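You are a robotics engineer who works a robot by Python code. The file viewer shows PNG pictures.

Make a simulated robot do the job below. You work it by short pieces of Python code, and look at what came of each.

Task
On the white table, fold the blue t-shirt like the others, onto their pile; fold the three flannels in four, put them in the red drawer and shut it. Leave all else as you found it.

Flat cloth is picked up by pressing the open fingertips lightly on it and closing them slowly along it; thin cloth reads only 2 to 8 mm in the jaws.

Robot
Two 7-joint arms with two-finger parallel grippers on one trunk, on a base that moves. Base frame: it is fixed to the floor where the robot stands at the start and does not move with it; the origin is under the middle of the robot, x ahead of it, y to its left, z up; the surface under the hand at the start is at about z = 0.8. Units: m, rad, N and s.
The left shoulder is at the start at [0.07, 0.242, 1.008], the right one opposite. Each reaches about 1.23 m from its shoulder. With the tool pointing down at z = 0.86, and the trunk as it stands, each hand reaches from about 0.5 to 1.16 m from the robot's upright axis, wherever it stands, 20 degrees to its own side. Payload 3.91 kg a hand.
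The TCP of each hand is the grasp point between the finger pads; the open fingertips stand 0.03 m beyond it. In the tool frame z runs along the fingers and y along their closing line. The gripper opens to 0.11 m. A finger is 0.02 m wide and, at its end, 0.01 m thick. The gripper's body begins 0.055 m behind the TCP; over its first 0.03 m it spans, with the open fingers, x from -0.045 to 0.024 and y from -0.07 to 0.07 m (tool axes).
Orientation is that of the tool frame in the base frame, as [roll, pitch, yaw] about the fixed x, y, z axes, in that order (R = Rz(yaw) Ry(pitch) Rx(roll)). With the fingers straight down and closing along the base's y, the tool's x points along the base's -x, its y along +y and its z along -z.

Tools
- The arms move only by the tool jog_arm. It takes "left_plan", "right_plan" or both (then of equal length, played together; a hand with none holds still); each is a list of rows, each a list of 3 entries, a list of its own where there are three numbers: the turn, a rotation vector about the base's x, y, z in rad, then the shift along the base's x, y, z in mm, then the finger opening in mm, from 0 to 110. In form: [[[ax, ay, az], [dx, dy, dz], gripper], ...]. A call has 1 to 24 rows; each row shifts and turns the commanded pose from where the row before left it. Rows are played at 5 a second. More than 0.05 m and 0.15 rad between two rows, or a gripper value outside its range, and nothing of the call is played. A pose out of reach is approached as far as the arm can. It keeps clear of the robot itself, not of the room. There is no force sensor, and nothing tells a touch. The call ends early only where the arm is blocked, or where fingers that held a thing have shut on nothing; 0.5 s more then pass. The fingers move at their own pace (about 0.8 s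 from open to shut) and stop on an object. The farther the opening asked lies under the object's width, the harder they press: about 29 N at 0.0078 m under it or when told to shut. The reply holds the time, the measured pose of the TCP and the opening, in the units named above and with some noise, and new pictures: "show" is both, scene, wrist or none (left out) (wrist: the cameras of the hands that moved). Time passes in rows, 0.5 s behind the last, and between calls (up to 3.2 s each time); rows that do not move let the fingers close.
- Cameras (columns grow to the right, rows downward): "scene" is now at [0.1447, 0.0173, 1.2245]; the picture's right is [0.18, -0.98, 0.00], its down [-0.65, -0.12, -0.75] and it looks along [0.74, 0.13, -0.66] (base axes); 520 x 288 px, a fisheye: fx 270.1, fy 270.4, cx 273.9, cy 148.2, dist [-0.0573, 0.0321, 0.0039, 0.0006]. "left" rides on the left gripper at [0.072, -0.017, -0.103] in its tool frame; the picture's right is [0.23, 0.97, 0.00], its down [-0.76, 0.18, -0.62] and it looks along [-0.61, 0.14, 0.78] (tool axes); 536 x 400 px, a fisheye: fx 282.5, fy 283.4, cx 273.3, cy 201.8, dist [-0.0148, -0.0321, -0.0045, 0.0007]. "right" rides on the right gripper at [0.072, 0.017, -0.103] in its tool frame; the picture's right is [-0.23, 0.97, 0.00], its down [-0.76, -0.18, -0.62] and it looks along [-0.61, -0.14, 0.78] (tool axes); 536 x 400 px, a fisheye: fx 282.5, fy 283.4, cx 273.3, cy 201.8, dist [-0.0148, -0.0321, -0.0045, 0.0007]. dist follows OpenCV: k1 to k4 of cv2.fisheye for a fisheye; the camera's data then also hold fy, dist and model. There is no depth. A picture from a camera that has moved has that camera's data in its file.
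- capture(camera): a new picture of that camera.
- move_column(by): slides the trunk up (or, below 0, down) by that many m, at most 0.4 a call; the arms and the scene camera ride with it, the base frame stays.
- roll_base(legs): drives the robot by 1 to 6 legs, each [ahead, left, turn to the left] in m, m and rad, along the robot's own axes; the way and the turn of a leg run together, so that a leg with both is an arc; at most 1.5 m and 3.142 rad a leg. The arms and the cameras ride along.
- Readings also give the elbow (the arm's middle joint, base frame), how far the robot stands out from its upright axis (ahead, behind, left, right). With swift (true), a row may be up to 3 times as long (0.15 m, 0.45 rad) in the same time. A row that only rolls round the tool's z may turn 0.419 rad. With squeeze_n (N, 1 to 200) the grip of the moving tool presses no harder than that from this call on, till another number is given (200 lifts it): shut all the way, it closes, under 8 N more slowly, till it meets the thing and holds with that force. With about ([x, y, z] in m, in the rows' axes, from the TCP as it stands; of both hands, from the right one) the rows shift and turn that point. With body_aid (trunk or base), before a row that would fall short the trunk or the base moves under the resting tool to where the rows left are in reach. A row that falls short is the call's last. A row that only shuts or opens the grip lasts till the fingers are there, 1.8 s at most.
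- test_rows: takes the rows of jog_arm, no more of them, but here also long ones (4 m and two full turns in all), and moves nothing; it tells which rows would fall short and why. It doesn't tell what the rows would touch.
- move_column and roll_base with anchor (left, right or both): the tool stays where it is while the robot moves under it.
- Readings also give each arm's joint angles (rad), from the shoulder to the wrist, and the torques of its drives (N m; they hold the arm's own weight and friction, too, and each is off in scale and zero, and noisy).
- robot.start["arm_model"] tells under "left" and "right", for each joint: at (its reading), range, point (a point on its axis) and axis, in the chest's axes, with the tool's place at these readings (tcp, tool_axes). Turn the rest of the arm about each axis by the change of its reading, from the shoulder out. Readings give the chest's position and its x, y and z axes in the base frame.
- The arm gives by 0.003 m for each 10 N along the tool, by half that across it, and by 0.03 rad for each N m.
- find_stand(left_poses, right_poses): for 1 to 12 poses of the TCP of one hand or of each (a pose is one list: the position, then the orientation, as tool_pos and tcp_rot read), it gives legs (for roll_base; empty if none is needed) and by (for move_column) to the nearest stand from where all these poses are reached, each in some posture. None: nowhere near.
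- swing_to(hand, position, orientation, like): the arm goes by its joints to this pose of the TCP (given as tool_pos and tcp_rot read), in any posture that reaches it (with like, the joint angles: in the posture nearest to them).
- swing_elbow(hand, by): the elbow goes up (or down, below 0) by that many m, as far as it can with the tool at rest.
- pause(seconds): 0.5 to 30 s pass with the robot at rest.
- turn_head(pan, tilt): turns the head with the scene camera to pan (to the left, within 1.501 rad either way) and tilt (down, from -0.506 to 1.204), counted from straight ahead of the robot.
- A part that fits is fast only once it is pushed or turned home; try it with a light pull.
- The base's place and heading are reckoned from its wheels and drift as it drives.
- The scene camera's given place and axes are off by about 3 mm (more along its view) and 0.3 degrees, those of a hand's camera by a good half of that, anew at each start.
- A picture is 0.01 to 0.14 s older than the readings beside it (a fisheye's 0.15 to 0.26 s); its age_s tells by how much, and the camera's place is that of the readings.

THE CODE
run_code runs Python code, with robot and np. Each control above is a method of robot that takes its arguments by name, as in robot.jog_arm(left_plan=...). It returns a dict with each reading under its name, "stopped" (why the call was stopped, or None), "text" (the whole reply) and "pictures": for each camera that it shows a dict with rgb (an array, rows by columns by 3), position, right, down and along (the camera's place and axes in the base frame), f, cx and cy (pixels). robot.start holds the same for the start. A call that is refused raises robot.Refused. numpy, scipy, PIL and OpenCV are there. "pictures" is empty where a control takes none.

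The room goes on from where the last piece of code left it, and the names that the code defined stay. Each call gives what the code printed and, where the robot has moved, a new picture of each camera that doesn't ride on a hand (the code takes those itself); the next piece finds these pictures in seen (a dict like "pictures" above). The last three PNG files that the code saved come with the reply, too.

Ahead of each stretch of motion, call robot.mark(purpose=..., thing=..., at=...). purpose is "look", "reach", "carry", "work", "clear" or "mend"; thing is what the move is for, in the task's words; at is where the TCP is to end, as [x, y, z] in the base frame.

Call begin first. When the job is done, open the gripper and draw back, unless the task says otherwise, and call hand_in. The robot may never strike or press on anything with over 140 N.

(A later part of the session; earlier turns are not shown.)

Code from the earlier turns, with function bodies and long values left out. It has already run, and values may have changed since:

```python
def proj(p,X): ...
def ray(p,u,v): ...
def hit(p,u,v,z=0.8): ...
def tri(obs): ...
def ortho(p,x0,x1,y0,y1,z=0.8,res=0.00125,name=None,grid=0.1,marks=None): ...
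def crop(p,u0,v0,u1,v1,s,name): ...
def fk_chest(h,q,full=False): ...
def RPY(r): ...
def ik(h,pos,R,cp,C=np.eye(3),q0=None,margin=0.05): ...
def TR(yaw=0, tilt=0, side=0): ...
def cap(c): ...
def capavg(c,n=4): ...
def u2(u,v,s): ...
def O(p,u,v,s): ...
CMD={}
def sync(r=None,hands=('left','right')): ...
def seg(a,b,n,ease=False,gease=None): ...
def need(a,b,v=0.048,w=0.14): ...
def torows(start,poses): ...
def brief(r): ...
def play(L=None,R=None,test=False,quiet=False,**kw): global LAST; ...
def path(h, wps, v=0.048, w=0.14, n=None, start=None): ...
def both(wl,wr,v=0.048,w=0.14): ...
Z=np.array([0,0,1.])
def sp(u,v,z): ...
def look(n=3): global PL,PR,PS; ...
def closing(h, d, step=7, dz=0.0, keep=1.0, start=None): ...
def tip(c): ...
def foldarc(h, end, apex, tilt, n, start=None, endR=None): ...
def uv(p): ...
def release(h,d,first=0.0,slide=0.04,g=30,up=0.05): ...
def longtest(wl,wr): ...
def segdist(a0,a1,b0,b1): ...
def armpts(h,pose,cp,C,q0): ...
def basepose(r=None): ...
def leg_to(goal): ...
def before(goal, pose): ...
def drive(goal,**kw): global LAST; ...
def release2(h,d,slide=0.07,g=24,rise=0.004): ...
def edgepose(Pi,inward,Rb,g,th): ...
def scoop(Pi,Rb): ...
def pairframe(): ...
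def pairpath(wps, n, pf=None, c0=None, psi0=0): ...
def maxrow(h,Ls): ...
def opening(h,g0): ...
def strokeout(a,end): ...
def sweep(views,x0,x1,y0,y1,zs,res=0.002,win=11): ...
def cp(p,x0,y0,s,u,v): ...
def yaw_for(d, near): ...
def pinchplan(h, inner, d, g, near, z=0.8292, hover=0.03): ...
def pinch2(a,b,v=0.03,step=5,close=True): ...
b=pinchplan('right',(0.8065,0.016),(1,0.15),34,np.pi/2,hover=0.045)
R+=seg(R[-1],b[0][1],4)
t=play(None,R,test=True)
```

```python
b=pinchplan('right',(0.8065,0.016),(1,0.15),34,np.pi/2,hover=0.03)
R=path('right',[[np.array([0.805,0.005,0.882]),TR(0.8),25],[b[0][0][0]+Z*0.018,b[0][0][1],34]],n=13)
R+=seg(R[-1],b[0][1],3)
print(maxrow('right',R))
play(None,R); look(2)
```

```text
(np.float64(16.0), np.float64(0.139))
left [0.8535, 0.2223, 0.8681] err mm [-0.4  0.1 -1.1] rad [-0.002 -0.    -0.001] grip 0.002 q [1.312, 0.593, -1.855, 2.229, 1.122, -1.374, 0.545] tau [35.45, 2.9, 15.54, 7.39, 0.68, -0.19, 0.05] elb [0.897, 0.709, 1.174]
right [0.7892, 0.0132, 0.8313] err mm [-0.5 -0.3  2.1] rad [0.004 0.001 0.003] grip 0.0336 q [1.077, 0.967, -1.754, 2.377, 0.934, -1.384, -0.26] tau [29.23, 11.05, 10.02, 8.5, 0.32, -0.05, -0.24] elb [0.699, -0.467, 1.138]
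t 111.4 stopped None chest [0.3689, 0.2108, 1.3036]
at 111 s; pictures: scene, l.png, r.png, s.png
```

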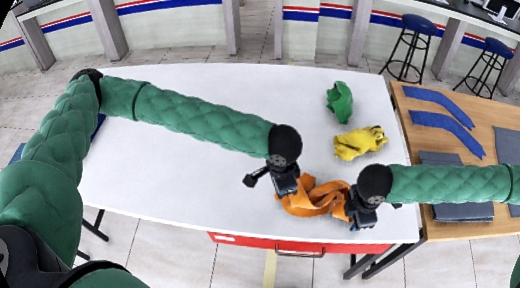

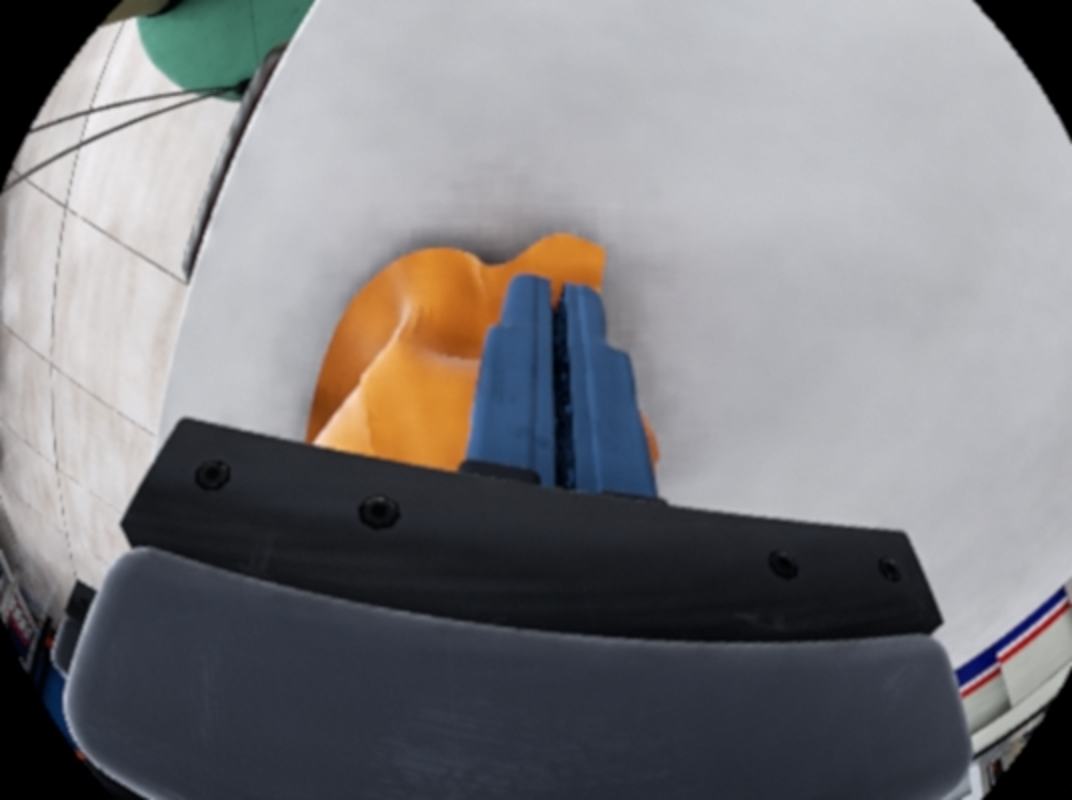

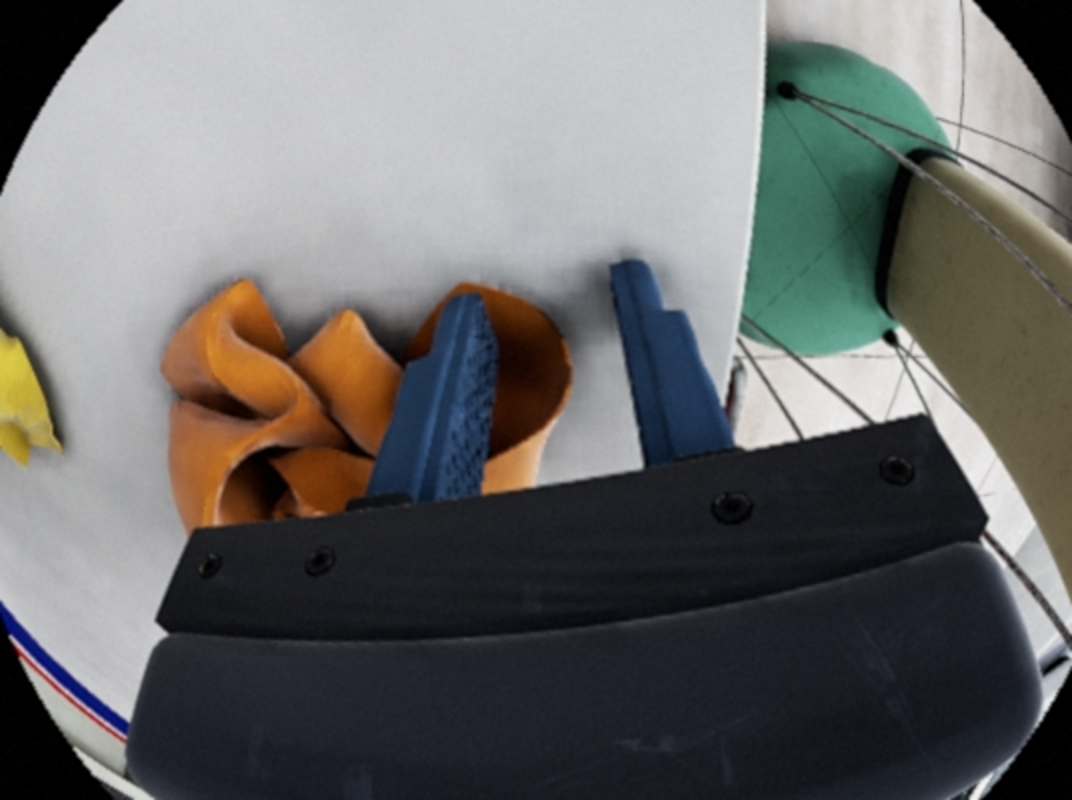

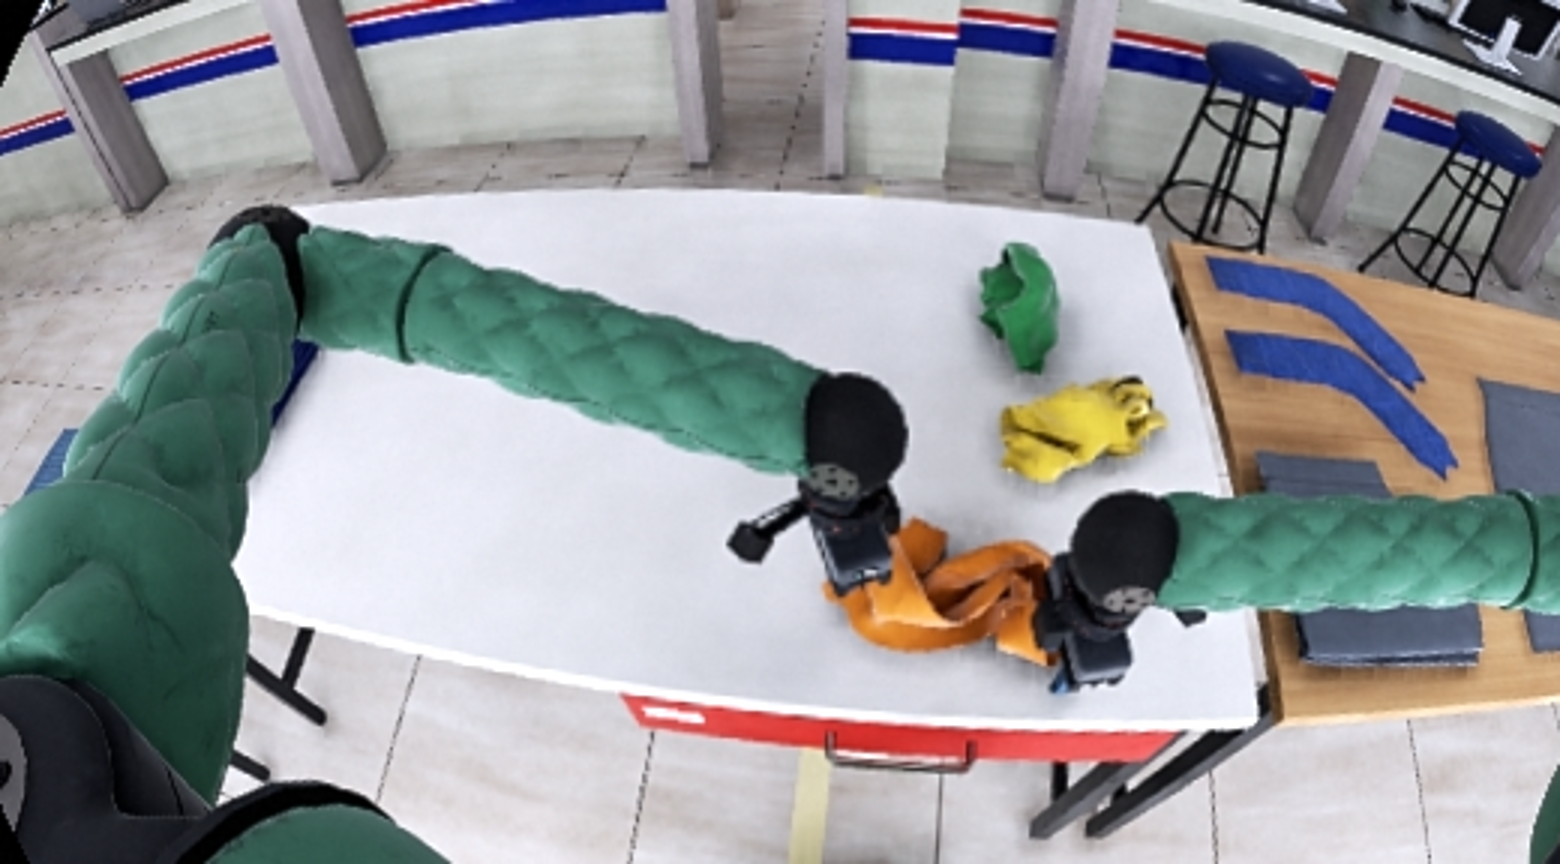

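```python
r=play(None,closing('right',b[1],step=5))
if r['right_gripper_width']>0.0005:
    robot.mark(purpose='work',thing='orange flannel: spread it',at=[1.0,0.56,1.22])
    L,R=both([[[0.89,0.29,0.98],TR(-0.8),0],[[0.97,0.46,1.15],TR(-0.3),0],[[1.0,0.555,1.22],TR(-0.1),0]],
             [[[0.86,0.06,0.98],TR(1.65),0],[[0.96,0.205,1.15],TR(1.6),0],[[1.0,0.285,1.22],TR(1.57),0]],v=0.036)
    print(len(L),maxrow('left',L),maxrow('right',R))
    t=play(L,R,test=True)
    if 'every row' in t['text']: play(L,R)
look(3)
```

```text
left [0.8534, 0.2223, 0.868] err mm [-0.5  0.1 -1.2] rad [-0.002 -0.    -0.001] grip 0.002 q [1.311, 0.593, -1.855, 2.227, 1.122, -1.374, 0.545] tau [36.39, 3.97, 15.05, 7.69, 0.64, -0.26, 0.08] elb [0.897, 0.709, 1.175]
right [0.8038, 0.0162, 0.8313] err mm [-0.7  0.5  2.1] rad [0.005 0.001 0.001] grip 0.0048 q [1.094, 0.953, -1.756, 2.351, 0.955, -1.375, -0.269] tau [30.97, 9.3, 10.3, 9.02, -0.38, -0.14, -0.17] elb [0.707, -0.462, 1.142]
t 112.9 stopped None chest [0.3689, 0.2107, 1.3043]
17 (np.float64(33.3), np.float64(0.088)) (np.float64(34.5), np.float64(0.013))
every row is in reach
left [0.9993, 0.5567, 1.219] err mm [-0.7  1.7 -1. ] rad [ 0.004  0.004 -0.005] grip 0.002 q [1.721, 1.21, -1.506, 2.131, 1.716, -1.716, 0.864] tau [28.93, -3.21, 17.49, -0.96, 0.57, -0.25, 0.1] elb [0.677, 0.937, 1.34]
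right [1.0, 0.287, 1.2198] err mm [ 0.   2.  -0.2] rad [-0.002  0.004 -0.001] grip 0.0018 q [1.59, 0.358, -1.372, 1.92, 1.653, -1.756, -0.033] tau [53.25, 0.23, 16.95, 1.78, 0.22, -0.26, -0.19] elb [0.934, -0.205, 1.321]
t 117.5 stopped None chest [0.3711, 0.2168, 1.3027]
at 119 s; pictures: scene, l.png, r.png, s.png
```

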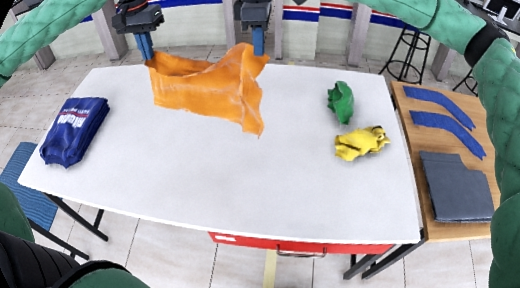

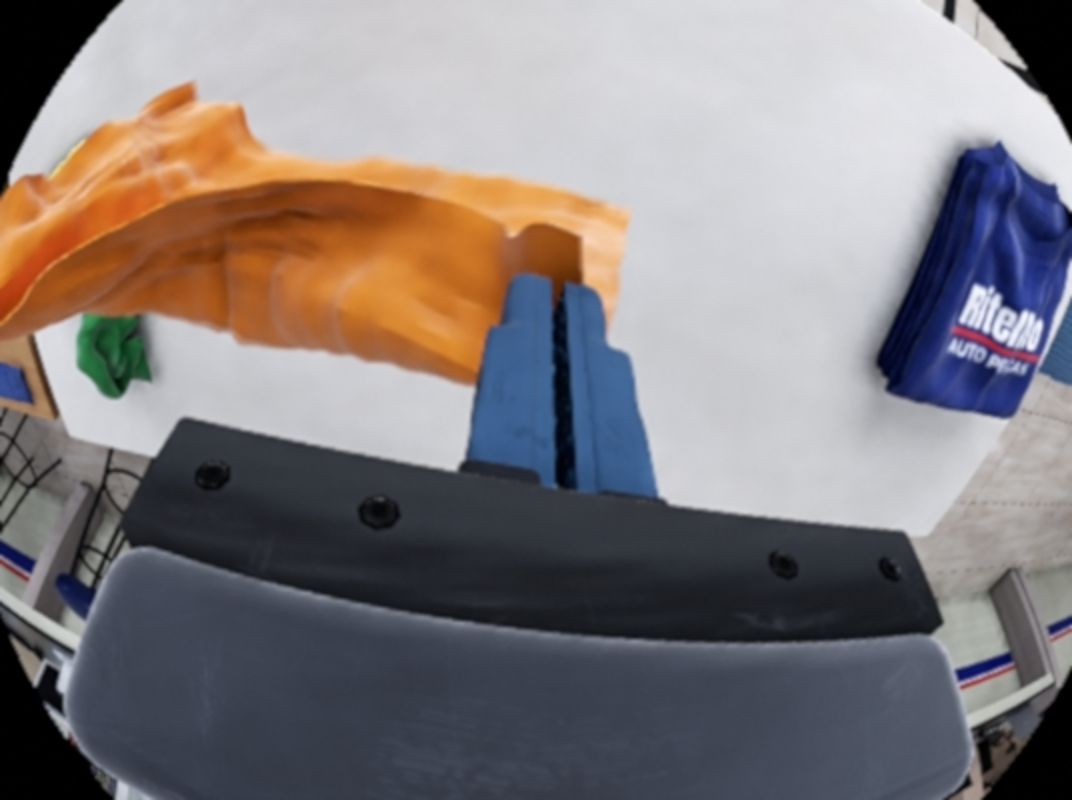

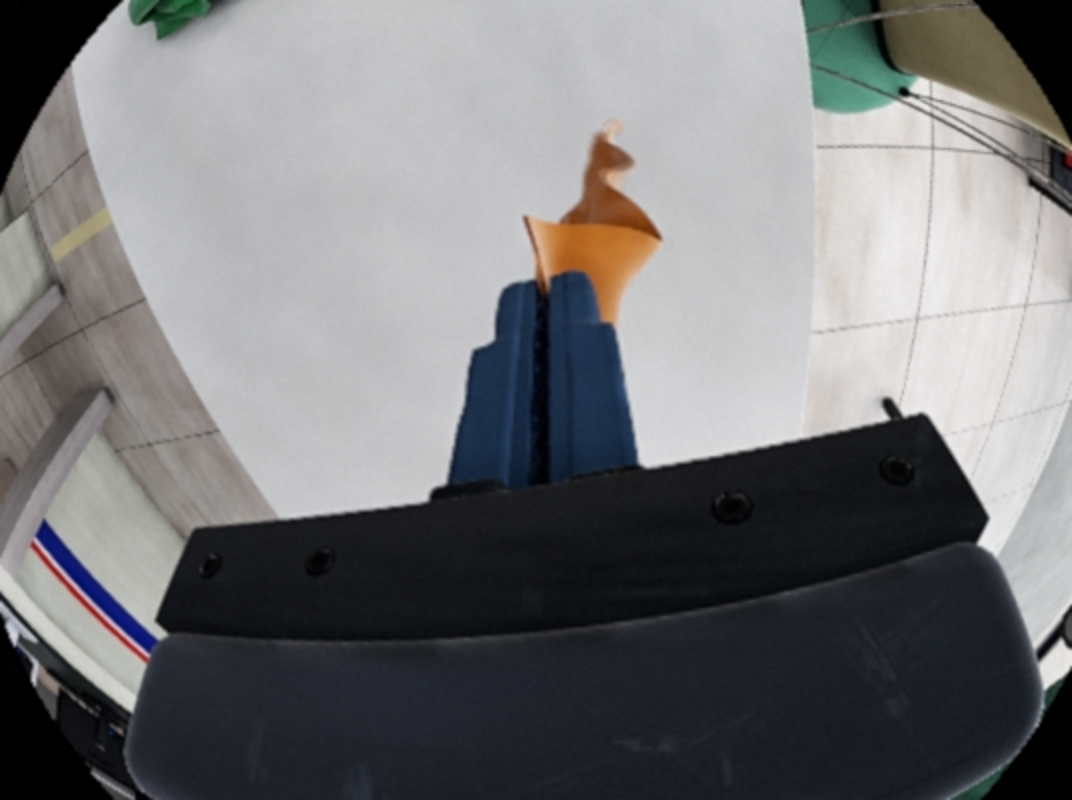

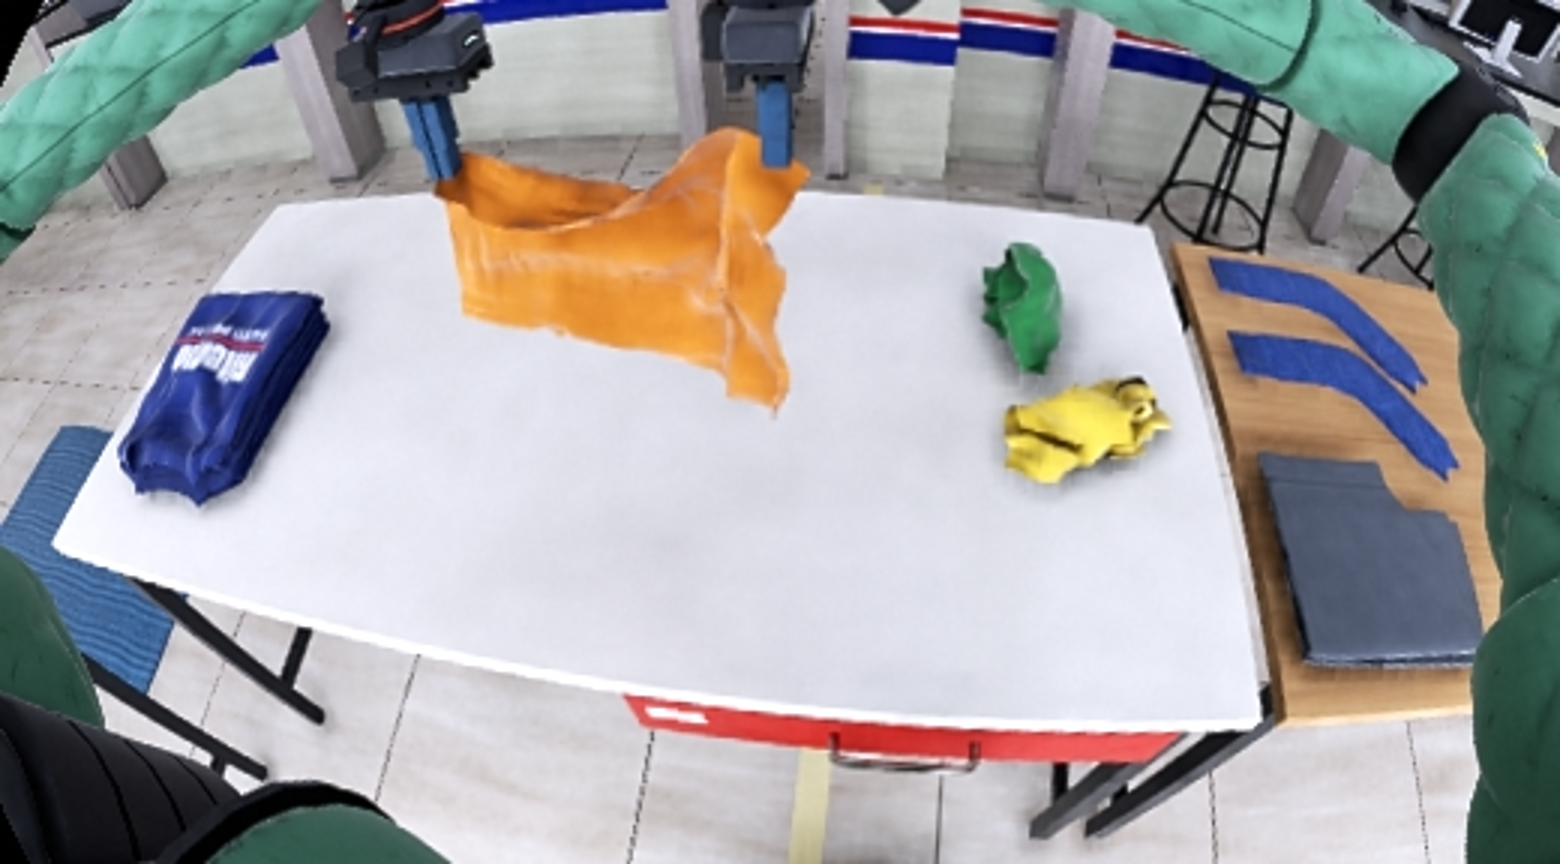

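```python
look(3)
BL,e=tri([O(PL,631,211,2),O(PS,462,314,3)]);print(BL,e)
BR,e=tri([O(PL,193,82,2),O(PS,775,418,3),O(PR,612,120,2)]);print(BR,e,np.linalg.norm(BL-BR))
TL,e=tri([O(PL,582,236,2),O(PS,433,191,3)]);print(TL,e,np.linalg.norm(TL-BL))
TRr,e=tri([O(PR,525,215,2),O(PS,811,170,3)]);print(TRr,e,np.linalg.norm(TRr-BR))
crop(PS,130,25,285,150,8,'s.png')
```

```text
[1.0240616  0.60934022 1.00981674] [array([ 0.5, -0.3]), array([ 0.2, -0.1])]
[0.95656742 0.28915478 0.94790547] [array([-1.3,  1. ]), array([1. , 1.1]), array([0.1, 3.4])] 0.3330273116679965
[0.97768434 0.56112254 1.18813342] [array([-2.4,  1.5]), array([-0.5,  0.3])] 0.1904537595489061
[1.00015805 0.26051052 1.18460125] [array([0.1, 1. ]), array([0.2, 0.1])] 0.2423747724092439
at 120 s; pictures: l.png, r.png, s.png
```

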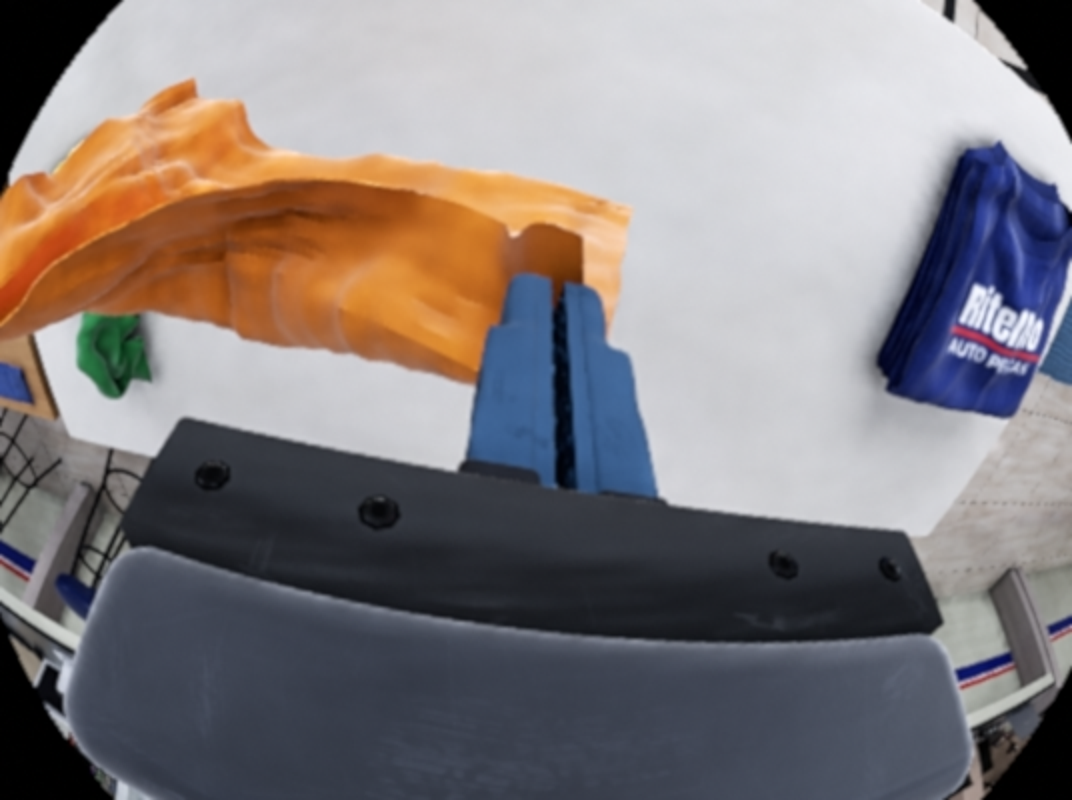

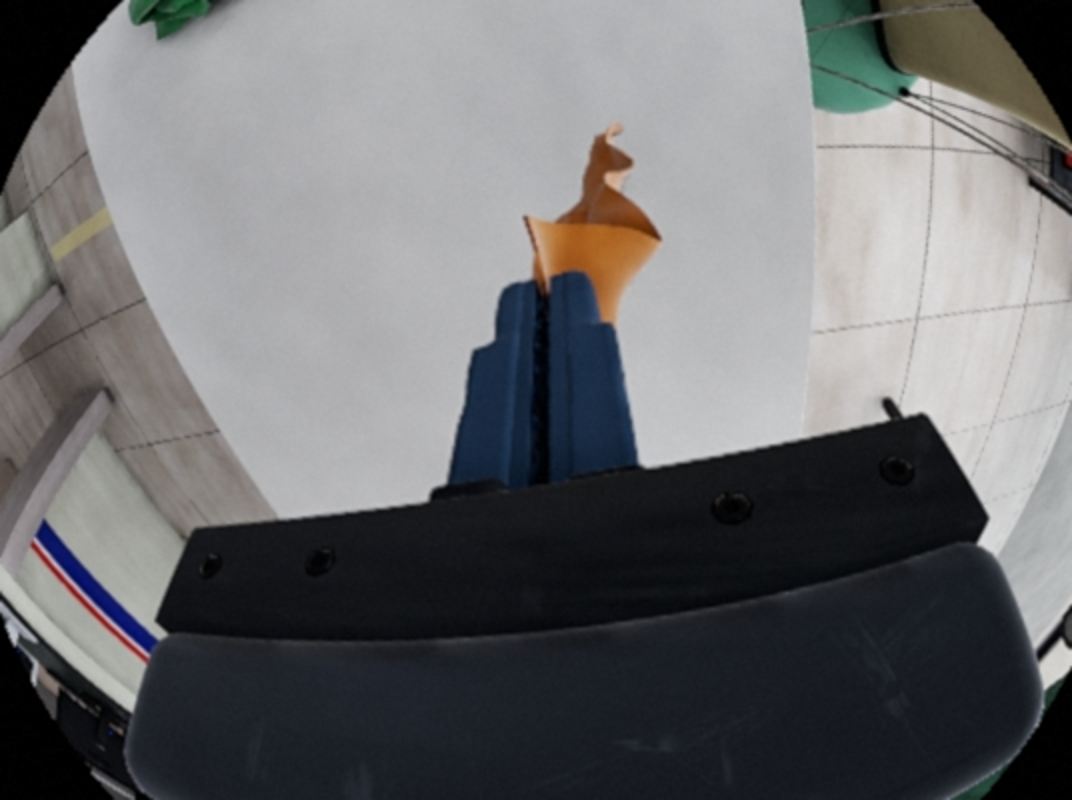

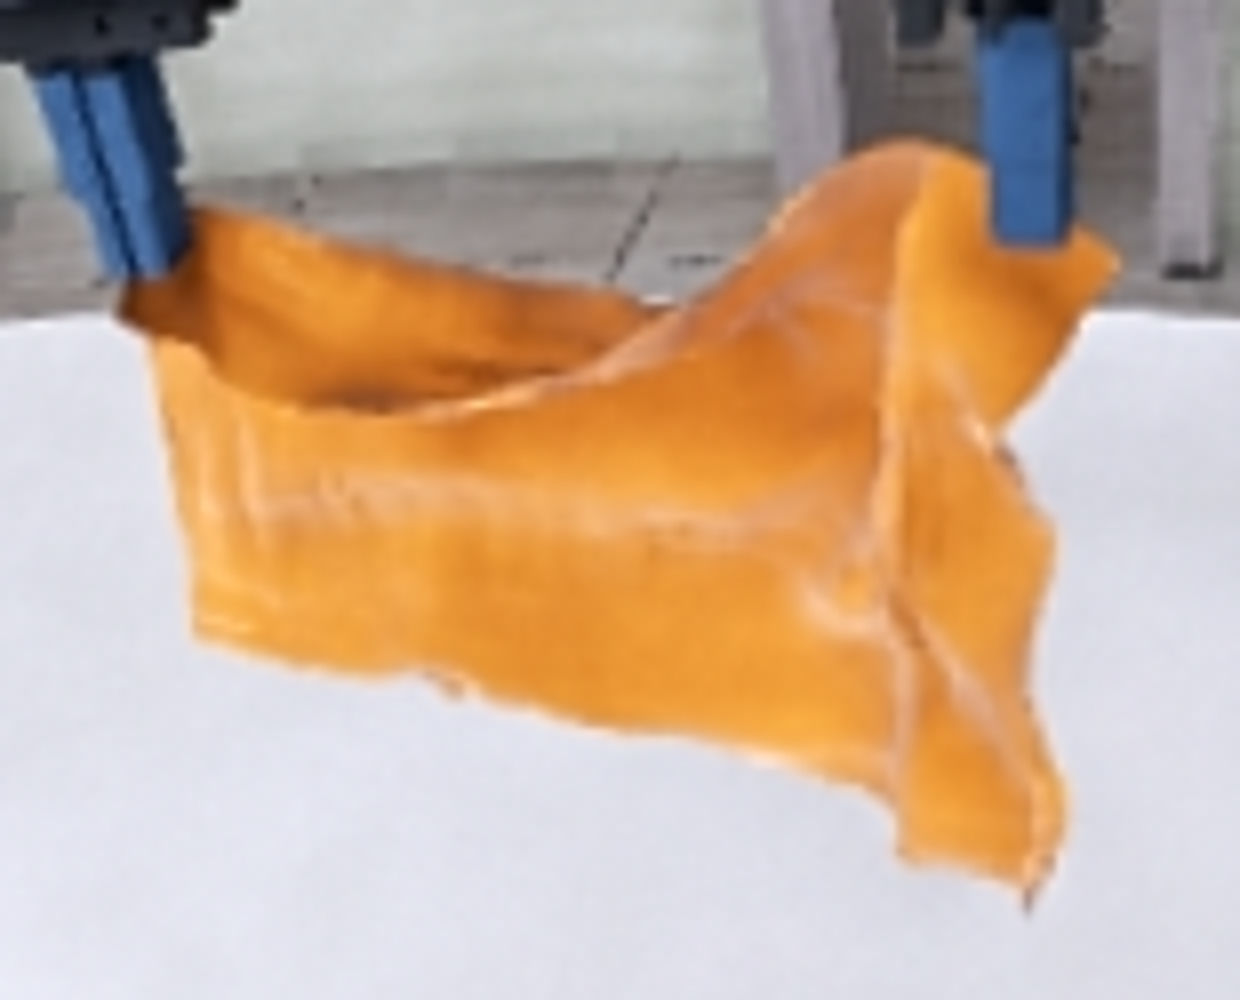

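```python
def curve3d(pa,ptsa,pb,ptsb,rng=(0.05,0.6)):
    ptsb=np.array(ptsb,float); dense=np.vstack([np.linspace(ptsb[i],ptsb[i+1],40) for i in range(len(ptsb)-1)]); out=[]
    for u,v in ptsa:
        d=ray(pa,u,v); t=np.linspace(*rng,1100); X=pa['position']+t[:,None]*d; w=proj(pb,X)
        D=np.linalg.norm(w[:,None]-dense[None],axis=-1).min(1); i=D.argmin(); out.append(X[i]); print(X[i].round(3),D[i].round(2))
    return np.array(out)
s8=lambda u,v:(130+(u+0.5)/8-0.5,25+(v+0.5)/8-0.5)
print('ridge');curve3d(PL,[u2(u,v,2) for u,v in [(472,384),(420,372),(350,355),(260,343),(160,316)]],PS,[s8(*x) for x in [(150,198),(192,207),(300,232),(440,272),(600,290),(690,310)]])
print('top edge');top=curve3d(PL,[u2(u,v,2) for u,v in [(505,222),(450,200),(370,184),(290,181),(200,192),(120,222),(50,268)]],PS,[s8(*x) for x in [(120,320),(190,345),(230,395),(320,415),(440,412),(580,365),(690,300),(780,205),(900,140)]])
print(tip(CMD['left']),tip(CMD['right']))
crop(PL,190,90,340,240,6,'l.png')
```

```text
ridge
[1.026 0.537 1.189] 0.04
[1.031 0.52  1.179] 0.01
[1.041 0.489 1.158] 0.06
[1.051 0.442 1.14 ] 0.09
[1.037 0.395 1.146] 2.33
top edge
[0.981 0.542 1.174] 0.02
[0.985 0.523 1.146] 0.09
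[0.982 0.495 1.142] 0.08
[0.981 0.465 1.143] 0.07
[0.98  0.432 1.153] 0.04
[0.985 0.4   1.166] 0.06
[0.993 0.371 1.185] 0.11
[1.    0.555 1.19 ] [1.    0.285 1.19 ]
at 120 s; pictures: l.png
```

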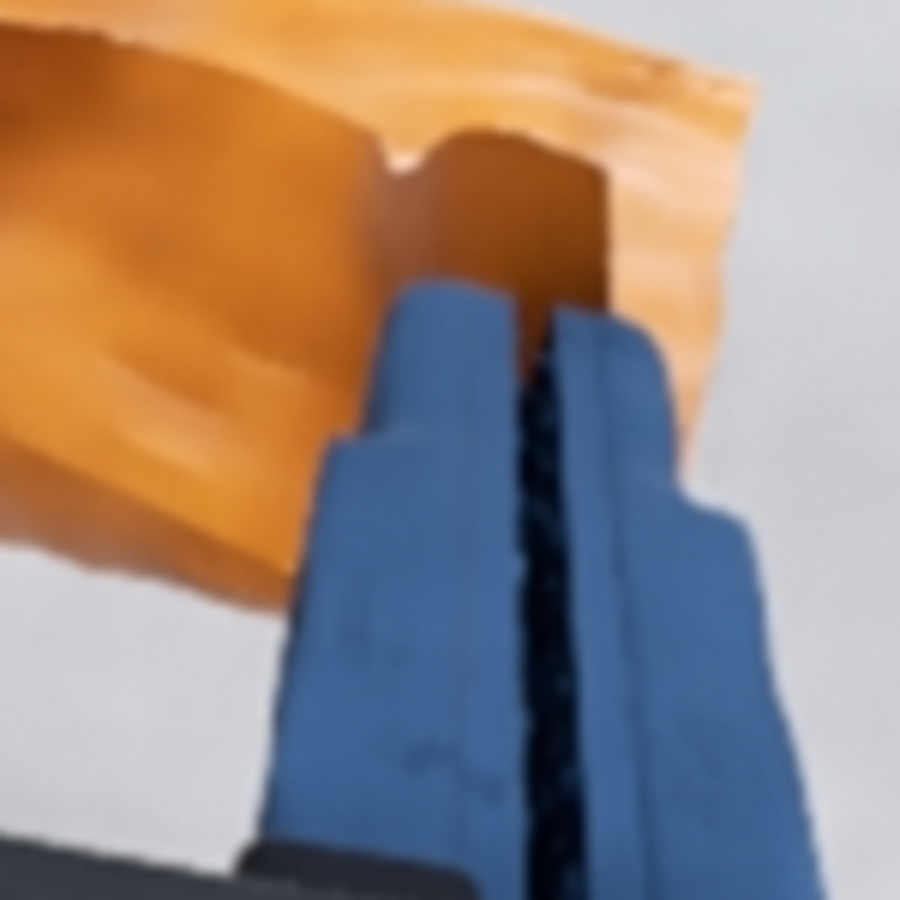

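```python
L,R=both([[[0.90,0.575,1.105],TR(-0.35),0]],[[[0.89,0.268,1.125],TR(1.57),0]],v=0.025)
t=play(L,R,test=True)
if 'every row' in t['text']: play(L,R); look(3)
```

```text
every row is in reach
left [0.8992, 0.5756, 1.1049] err mm [-0.8  0.6 -0.1] rad [-0.     0.004 -0.001] grip 0.002 q [1.569, 1.389, -1.585, 2.358, 1.553, -1.56, 0.653] tau [19.75, 1.61, 15.24, 1.47, 0.67, -0.22, -0.06] elb [0.59, 0.973, 1.307]
right [0.8896, 0.2677, 1.126] err mm [-0.4 -0.3  1. ] rad [-0.002  0.004 -0.001] grip 0.0018 q [1.491, 0.412, -1.464, 2.183, 1.548, -1.674, 0.162] tau [46.82, -0.79, 15.47, 2.38, 0.08, -0.38, -0.28] elb [0.923, -0.232, 1.27]
t 122.1 stopped None chest [0.3694, 0.2165, 1.3068]
at 123 s; pictures: scene, l.png, r.png, s.png
```

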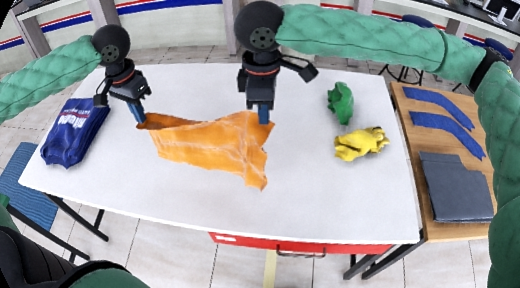

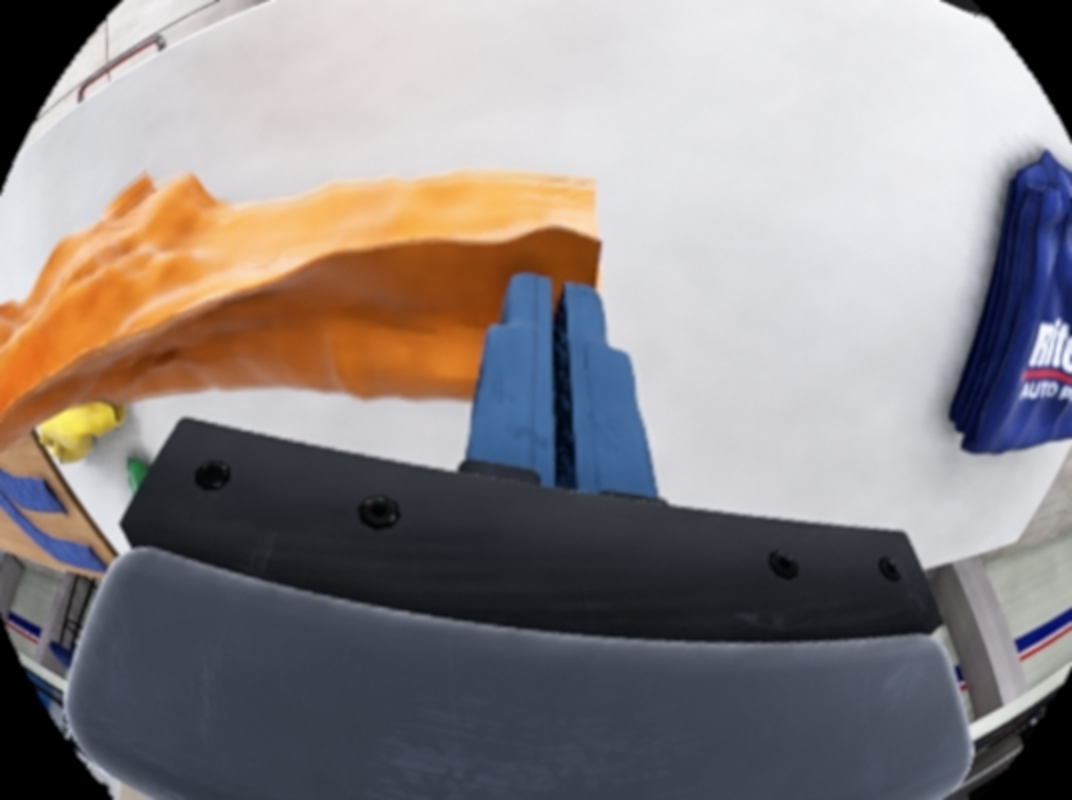

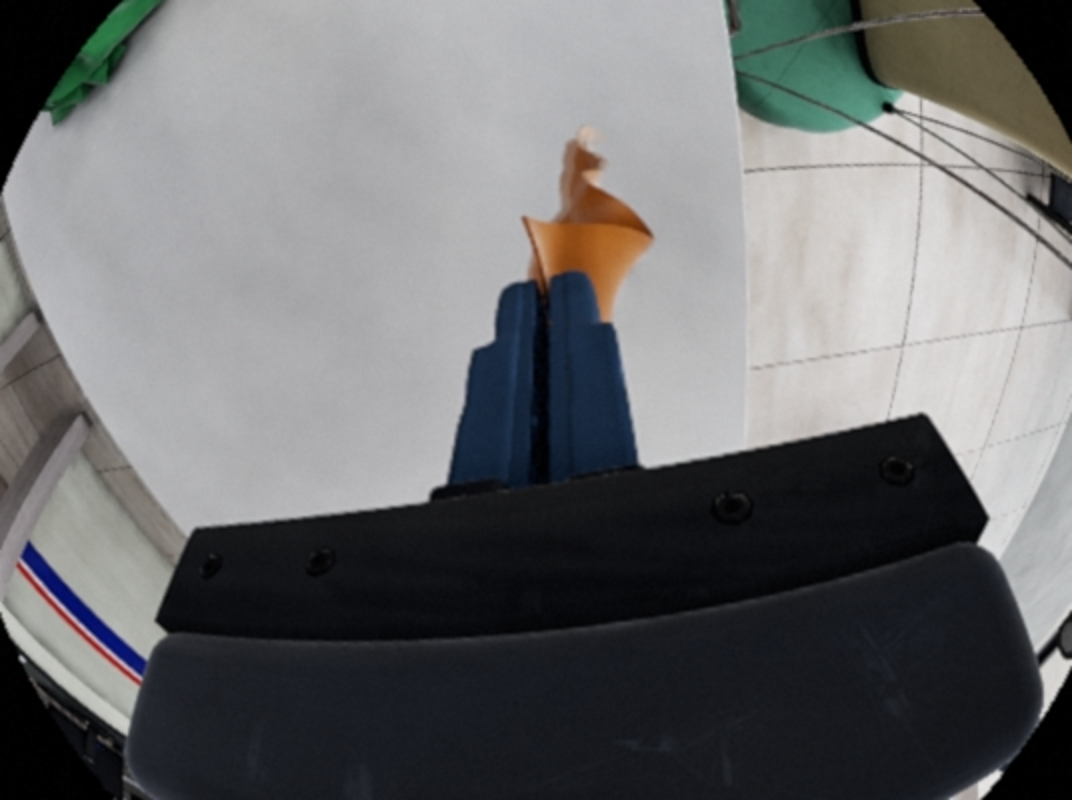

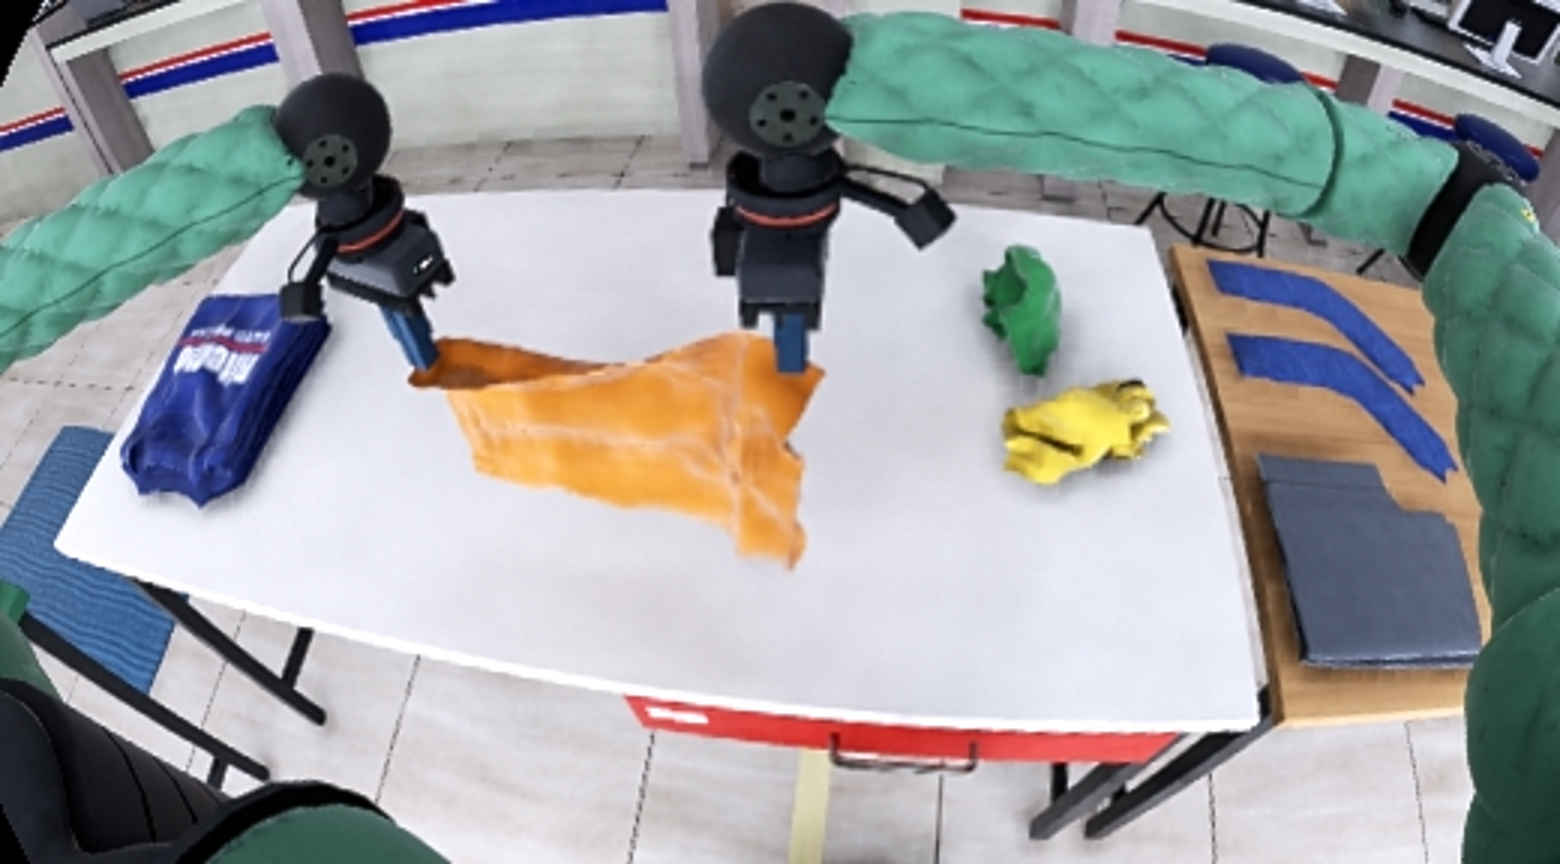

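```python
wl=[[[0.93,0.577,1.055],TR(-0.35),0],[[1.02,0.578,0.975],TR(-0.35),0],[[1.11,0.579,0.905],TR(-0.35),0],[[1.185,0.58,0.855],TR(-0.35),0]]
wr=[[[0.93,0.268,1.085],TR(1.57),0],[[1.03,0.269,1.005],TR(1.57),0],[[1.13,0.27,0.92],TR(1.57),0],[[1.21,0.271,0.858],TR(1.57),0]]
L,R=both(wl,wr,v=0.03); print(len(L))
t=play(L,R,test=True)
if 'every row' in t['text']: play(L,R); look(3); ortho(PS,0.85,1.35,0.15,0.72,z=0.805,res=0.0006,grid=0.05,name='s.png')
```

```text
16
every row is in reach
left [1.1852, 0.5805, 0.8533] err mm [ 0.2  0.5 -1.7] rad [-0.002  0.006 -0.001] grip 0.002 q [1.342, 0.937, -1.716, 1.573, 1.422, -1.241, 0.356] tau [41.02, 9.8, 18.84, 3.26, 0.69, -0.25, 0.12] elb [0.791, 0.855, 1.22]
right [1.21, 0.2701, 0.8576] err mm [ 0.  -0.9 -0.4] rad [-0.002  0.002 -0.001] grip 0.0018 q [1.288, 0.243, -1.616, 1.316, 1.323, -1.389, -0.503] tau [56.07, -0.58, 16.61, 5.29, 0.07, -0.44, -0.27] elb [0.929, -0.144, 1.154]
t 129.2 stopped None chest [0.3745, 0.2165, 1.3039]
at 130 s; pictures: scene, l.png, r.png, s.png
```

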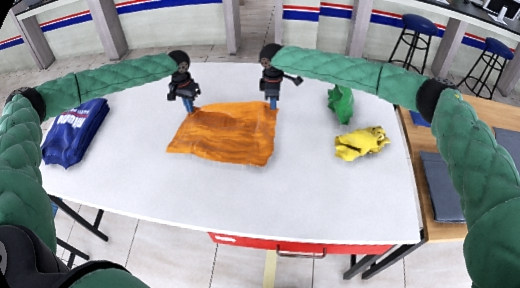

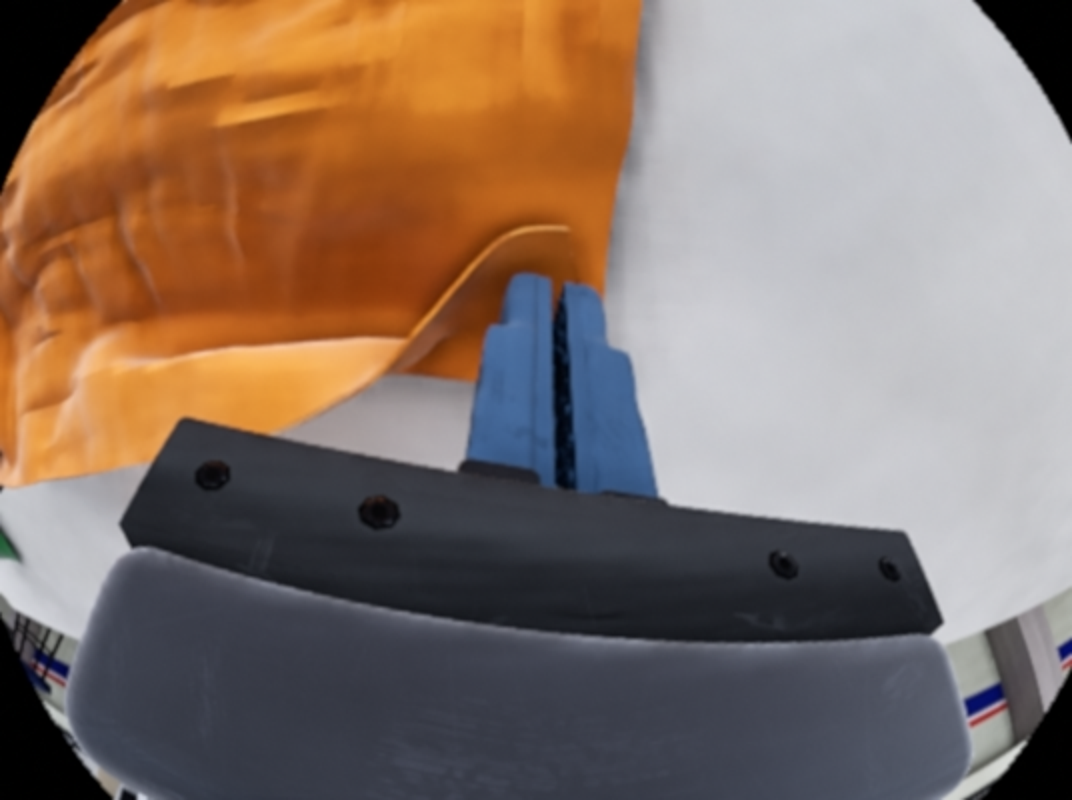

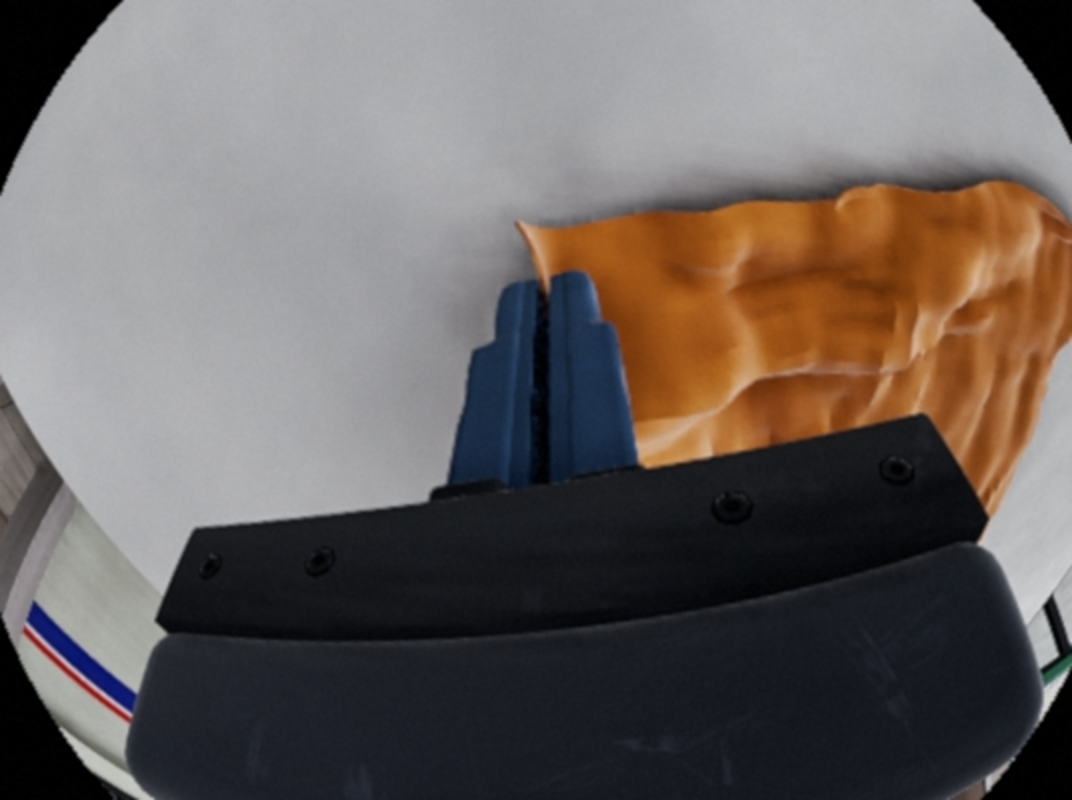

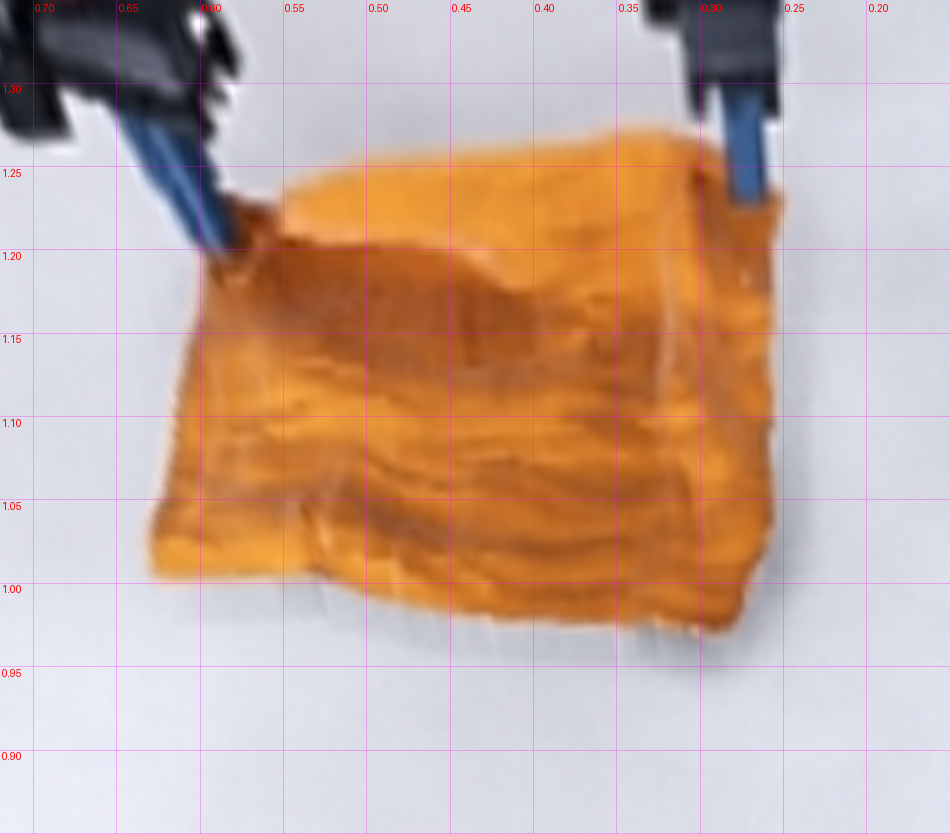

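```python
robot.mark(purpose='work',thing='orange flannel: fold in half',at=[1.055,0.592,0.853])
L=foldarc('left',[1.055,0.592,0.824],0.065,0.0,14,endR=TR(-0.15)); R=foldarc('right',[0.998,0.280,0.822],0.085,0.6,14)
t=play(L,R,test=True)
if 'every row' in t['text']: play(L,R); look(3); ortho(PS,0.85,1.35,0.15,0.72,z=0.81,res=0.0006,grid=0.05,name='s.png')
```

```text
every row is in reach
left [1.0542, 0.5916, 0.8529] err mm [-0.8 -0.4 -1.1] rad [ 0.002  0.005 -0.006] grip 0.0022 q [1.311, 1.121, -1.744, 1.883, 1.318, -1.225, 0.698] tau [31.88, 10.35, 18.0, 4.22, 0.68, -0.1, 0.07] elb [0.711, 0.914, 1.23]
right [0.9806, 0.2805, 0.8469] err mm [-0.5 -0.2  0.1] rad [-0.002  0.001  0.001] grip 0.0018 q [1.243, 0.353, -1.854, 2.016, 0.515, -1.508, 0.232] tau [48.2, -1.32, 15.74, 7.6, -0.47, -0.53, -0.24] elb [0.903, -0.203, 1.128]
t 133.2 stopped None chest [0.371, 0.2165, 1.3045]
at 133 s; pictures: scene, l.png, r.png, s.png
```

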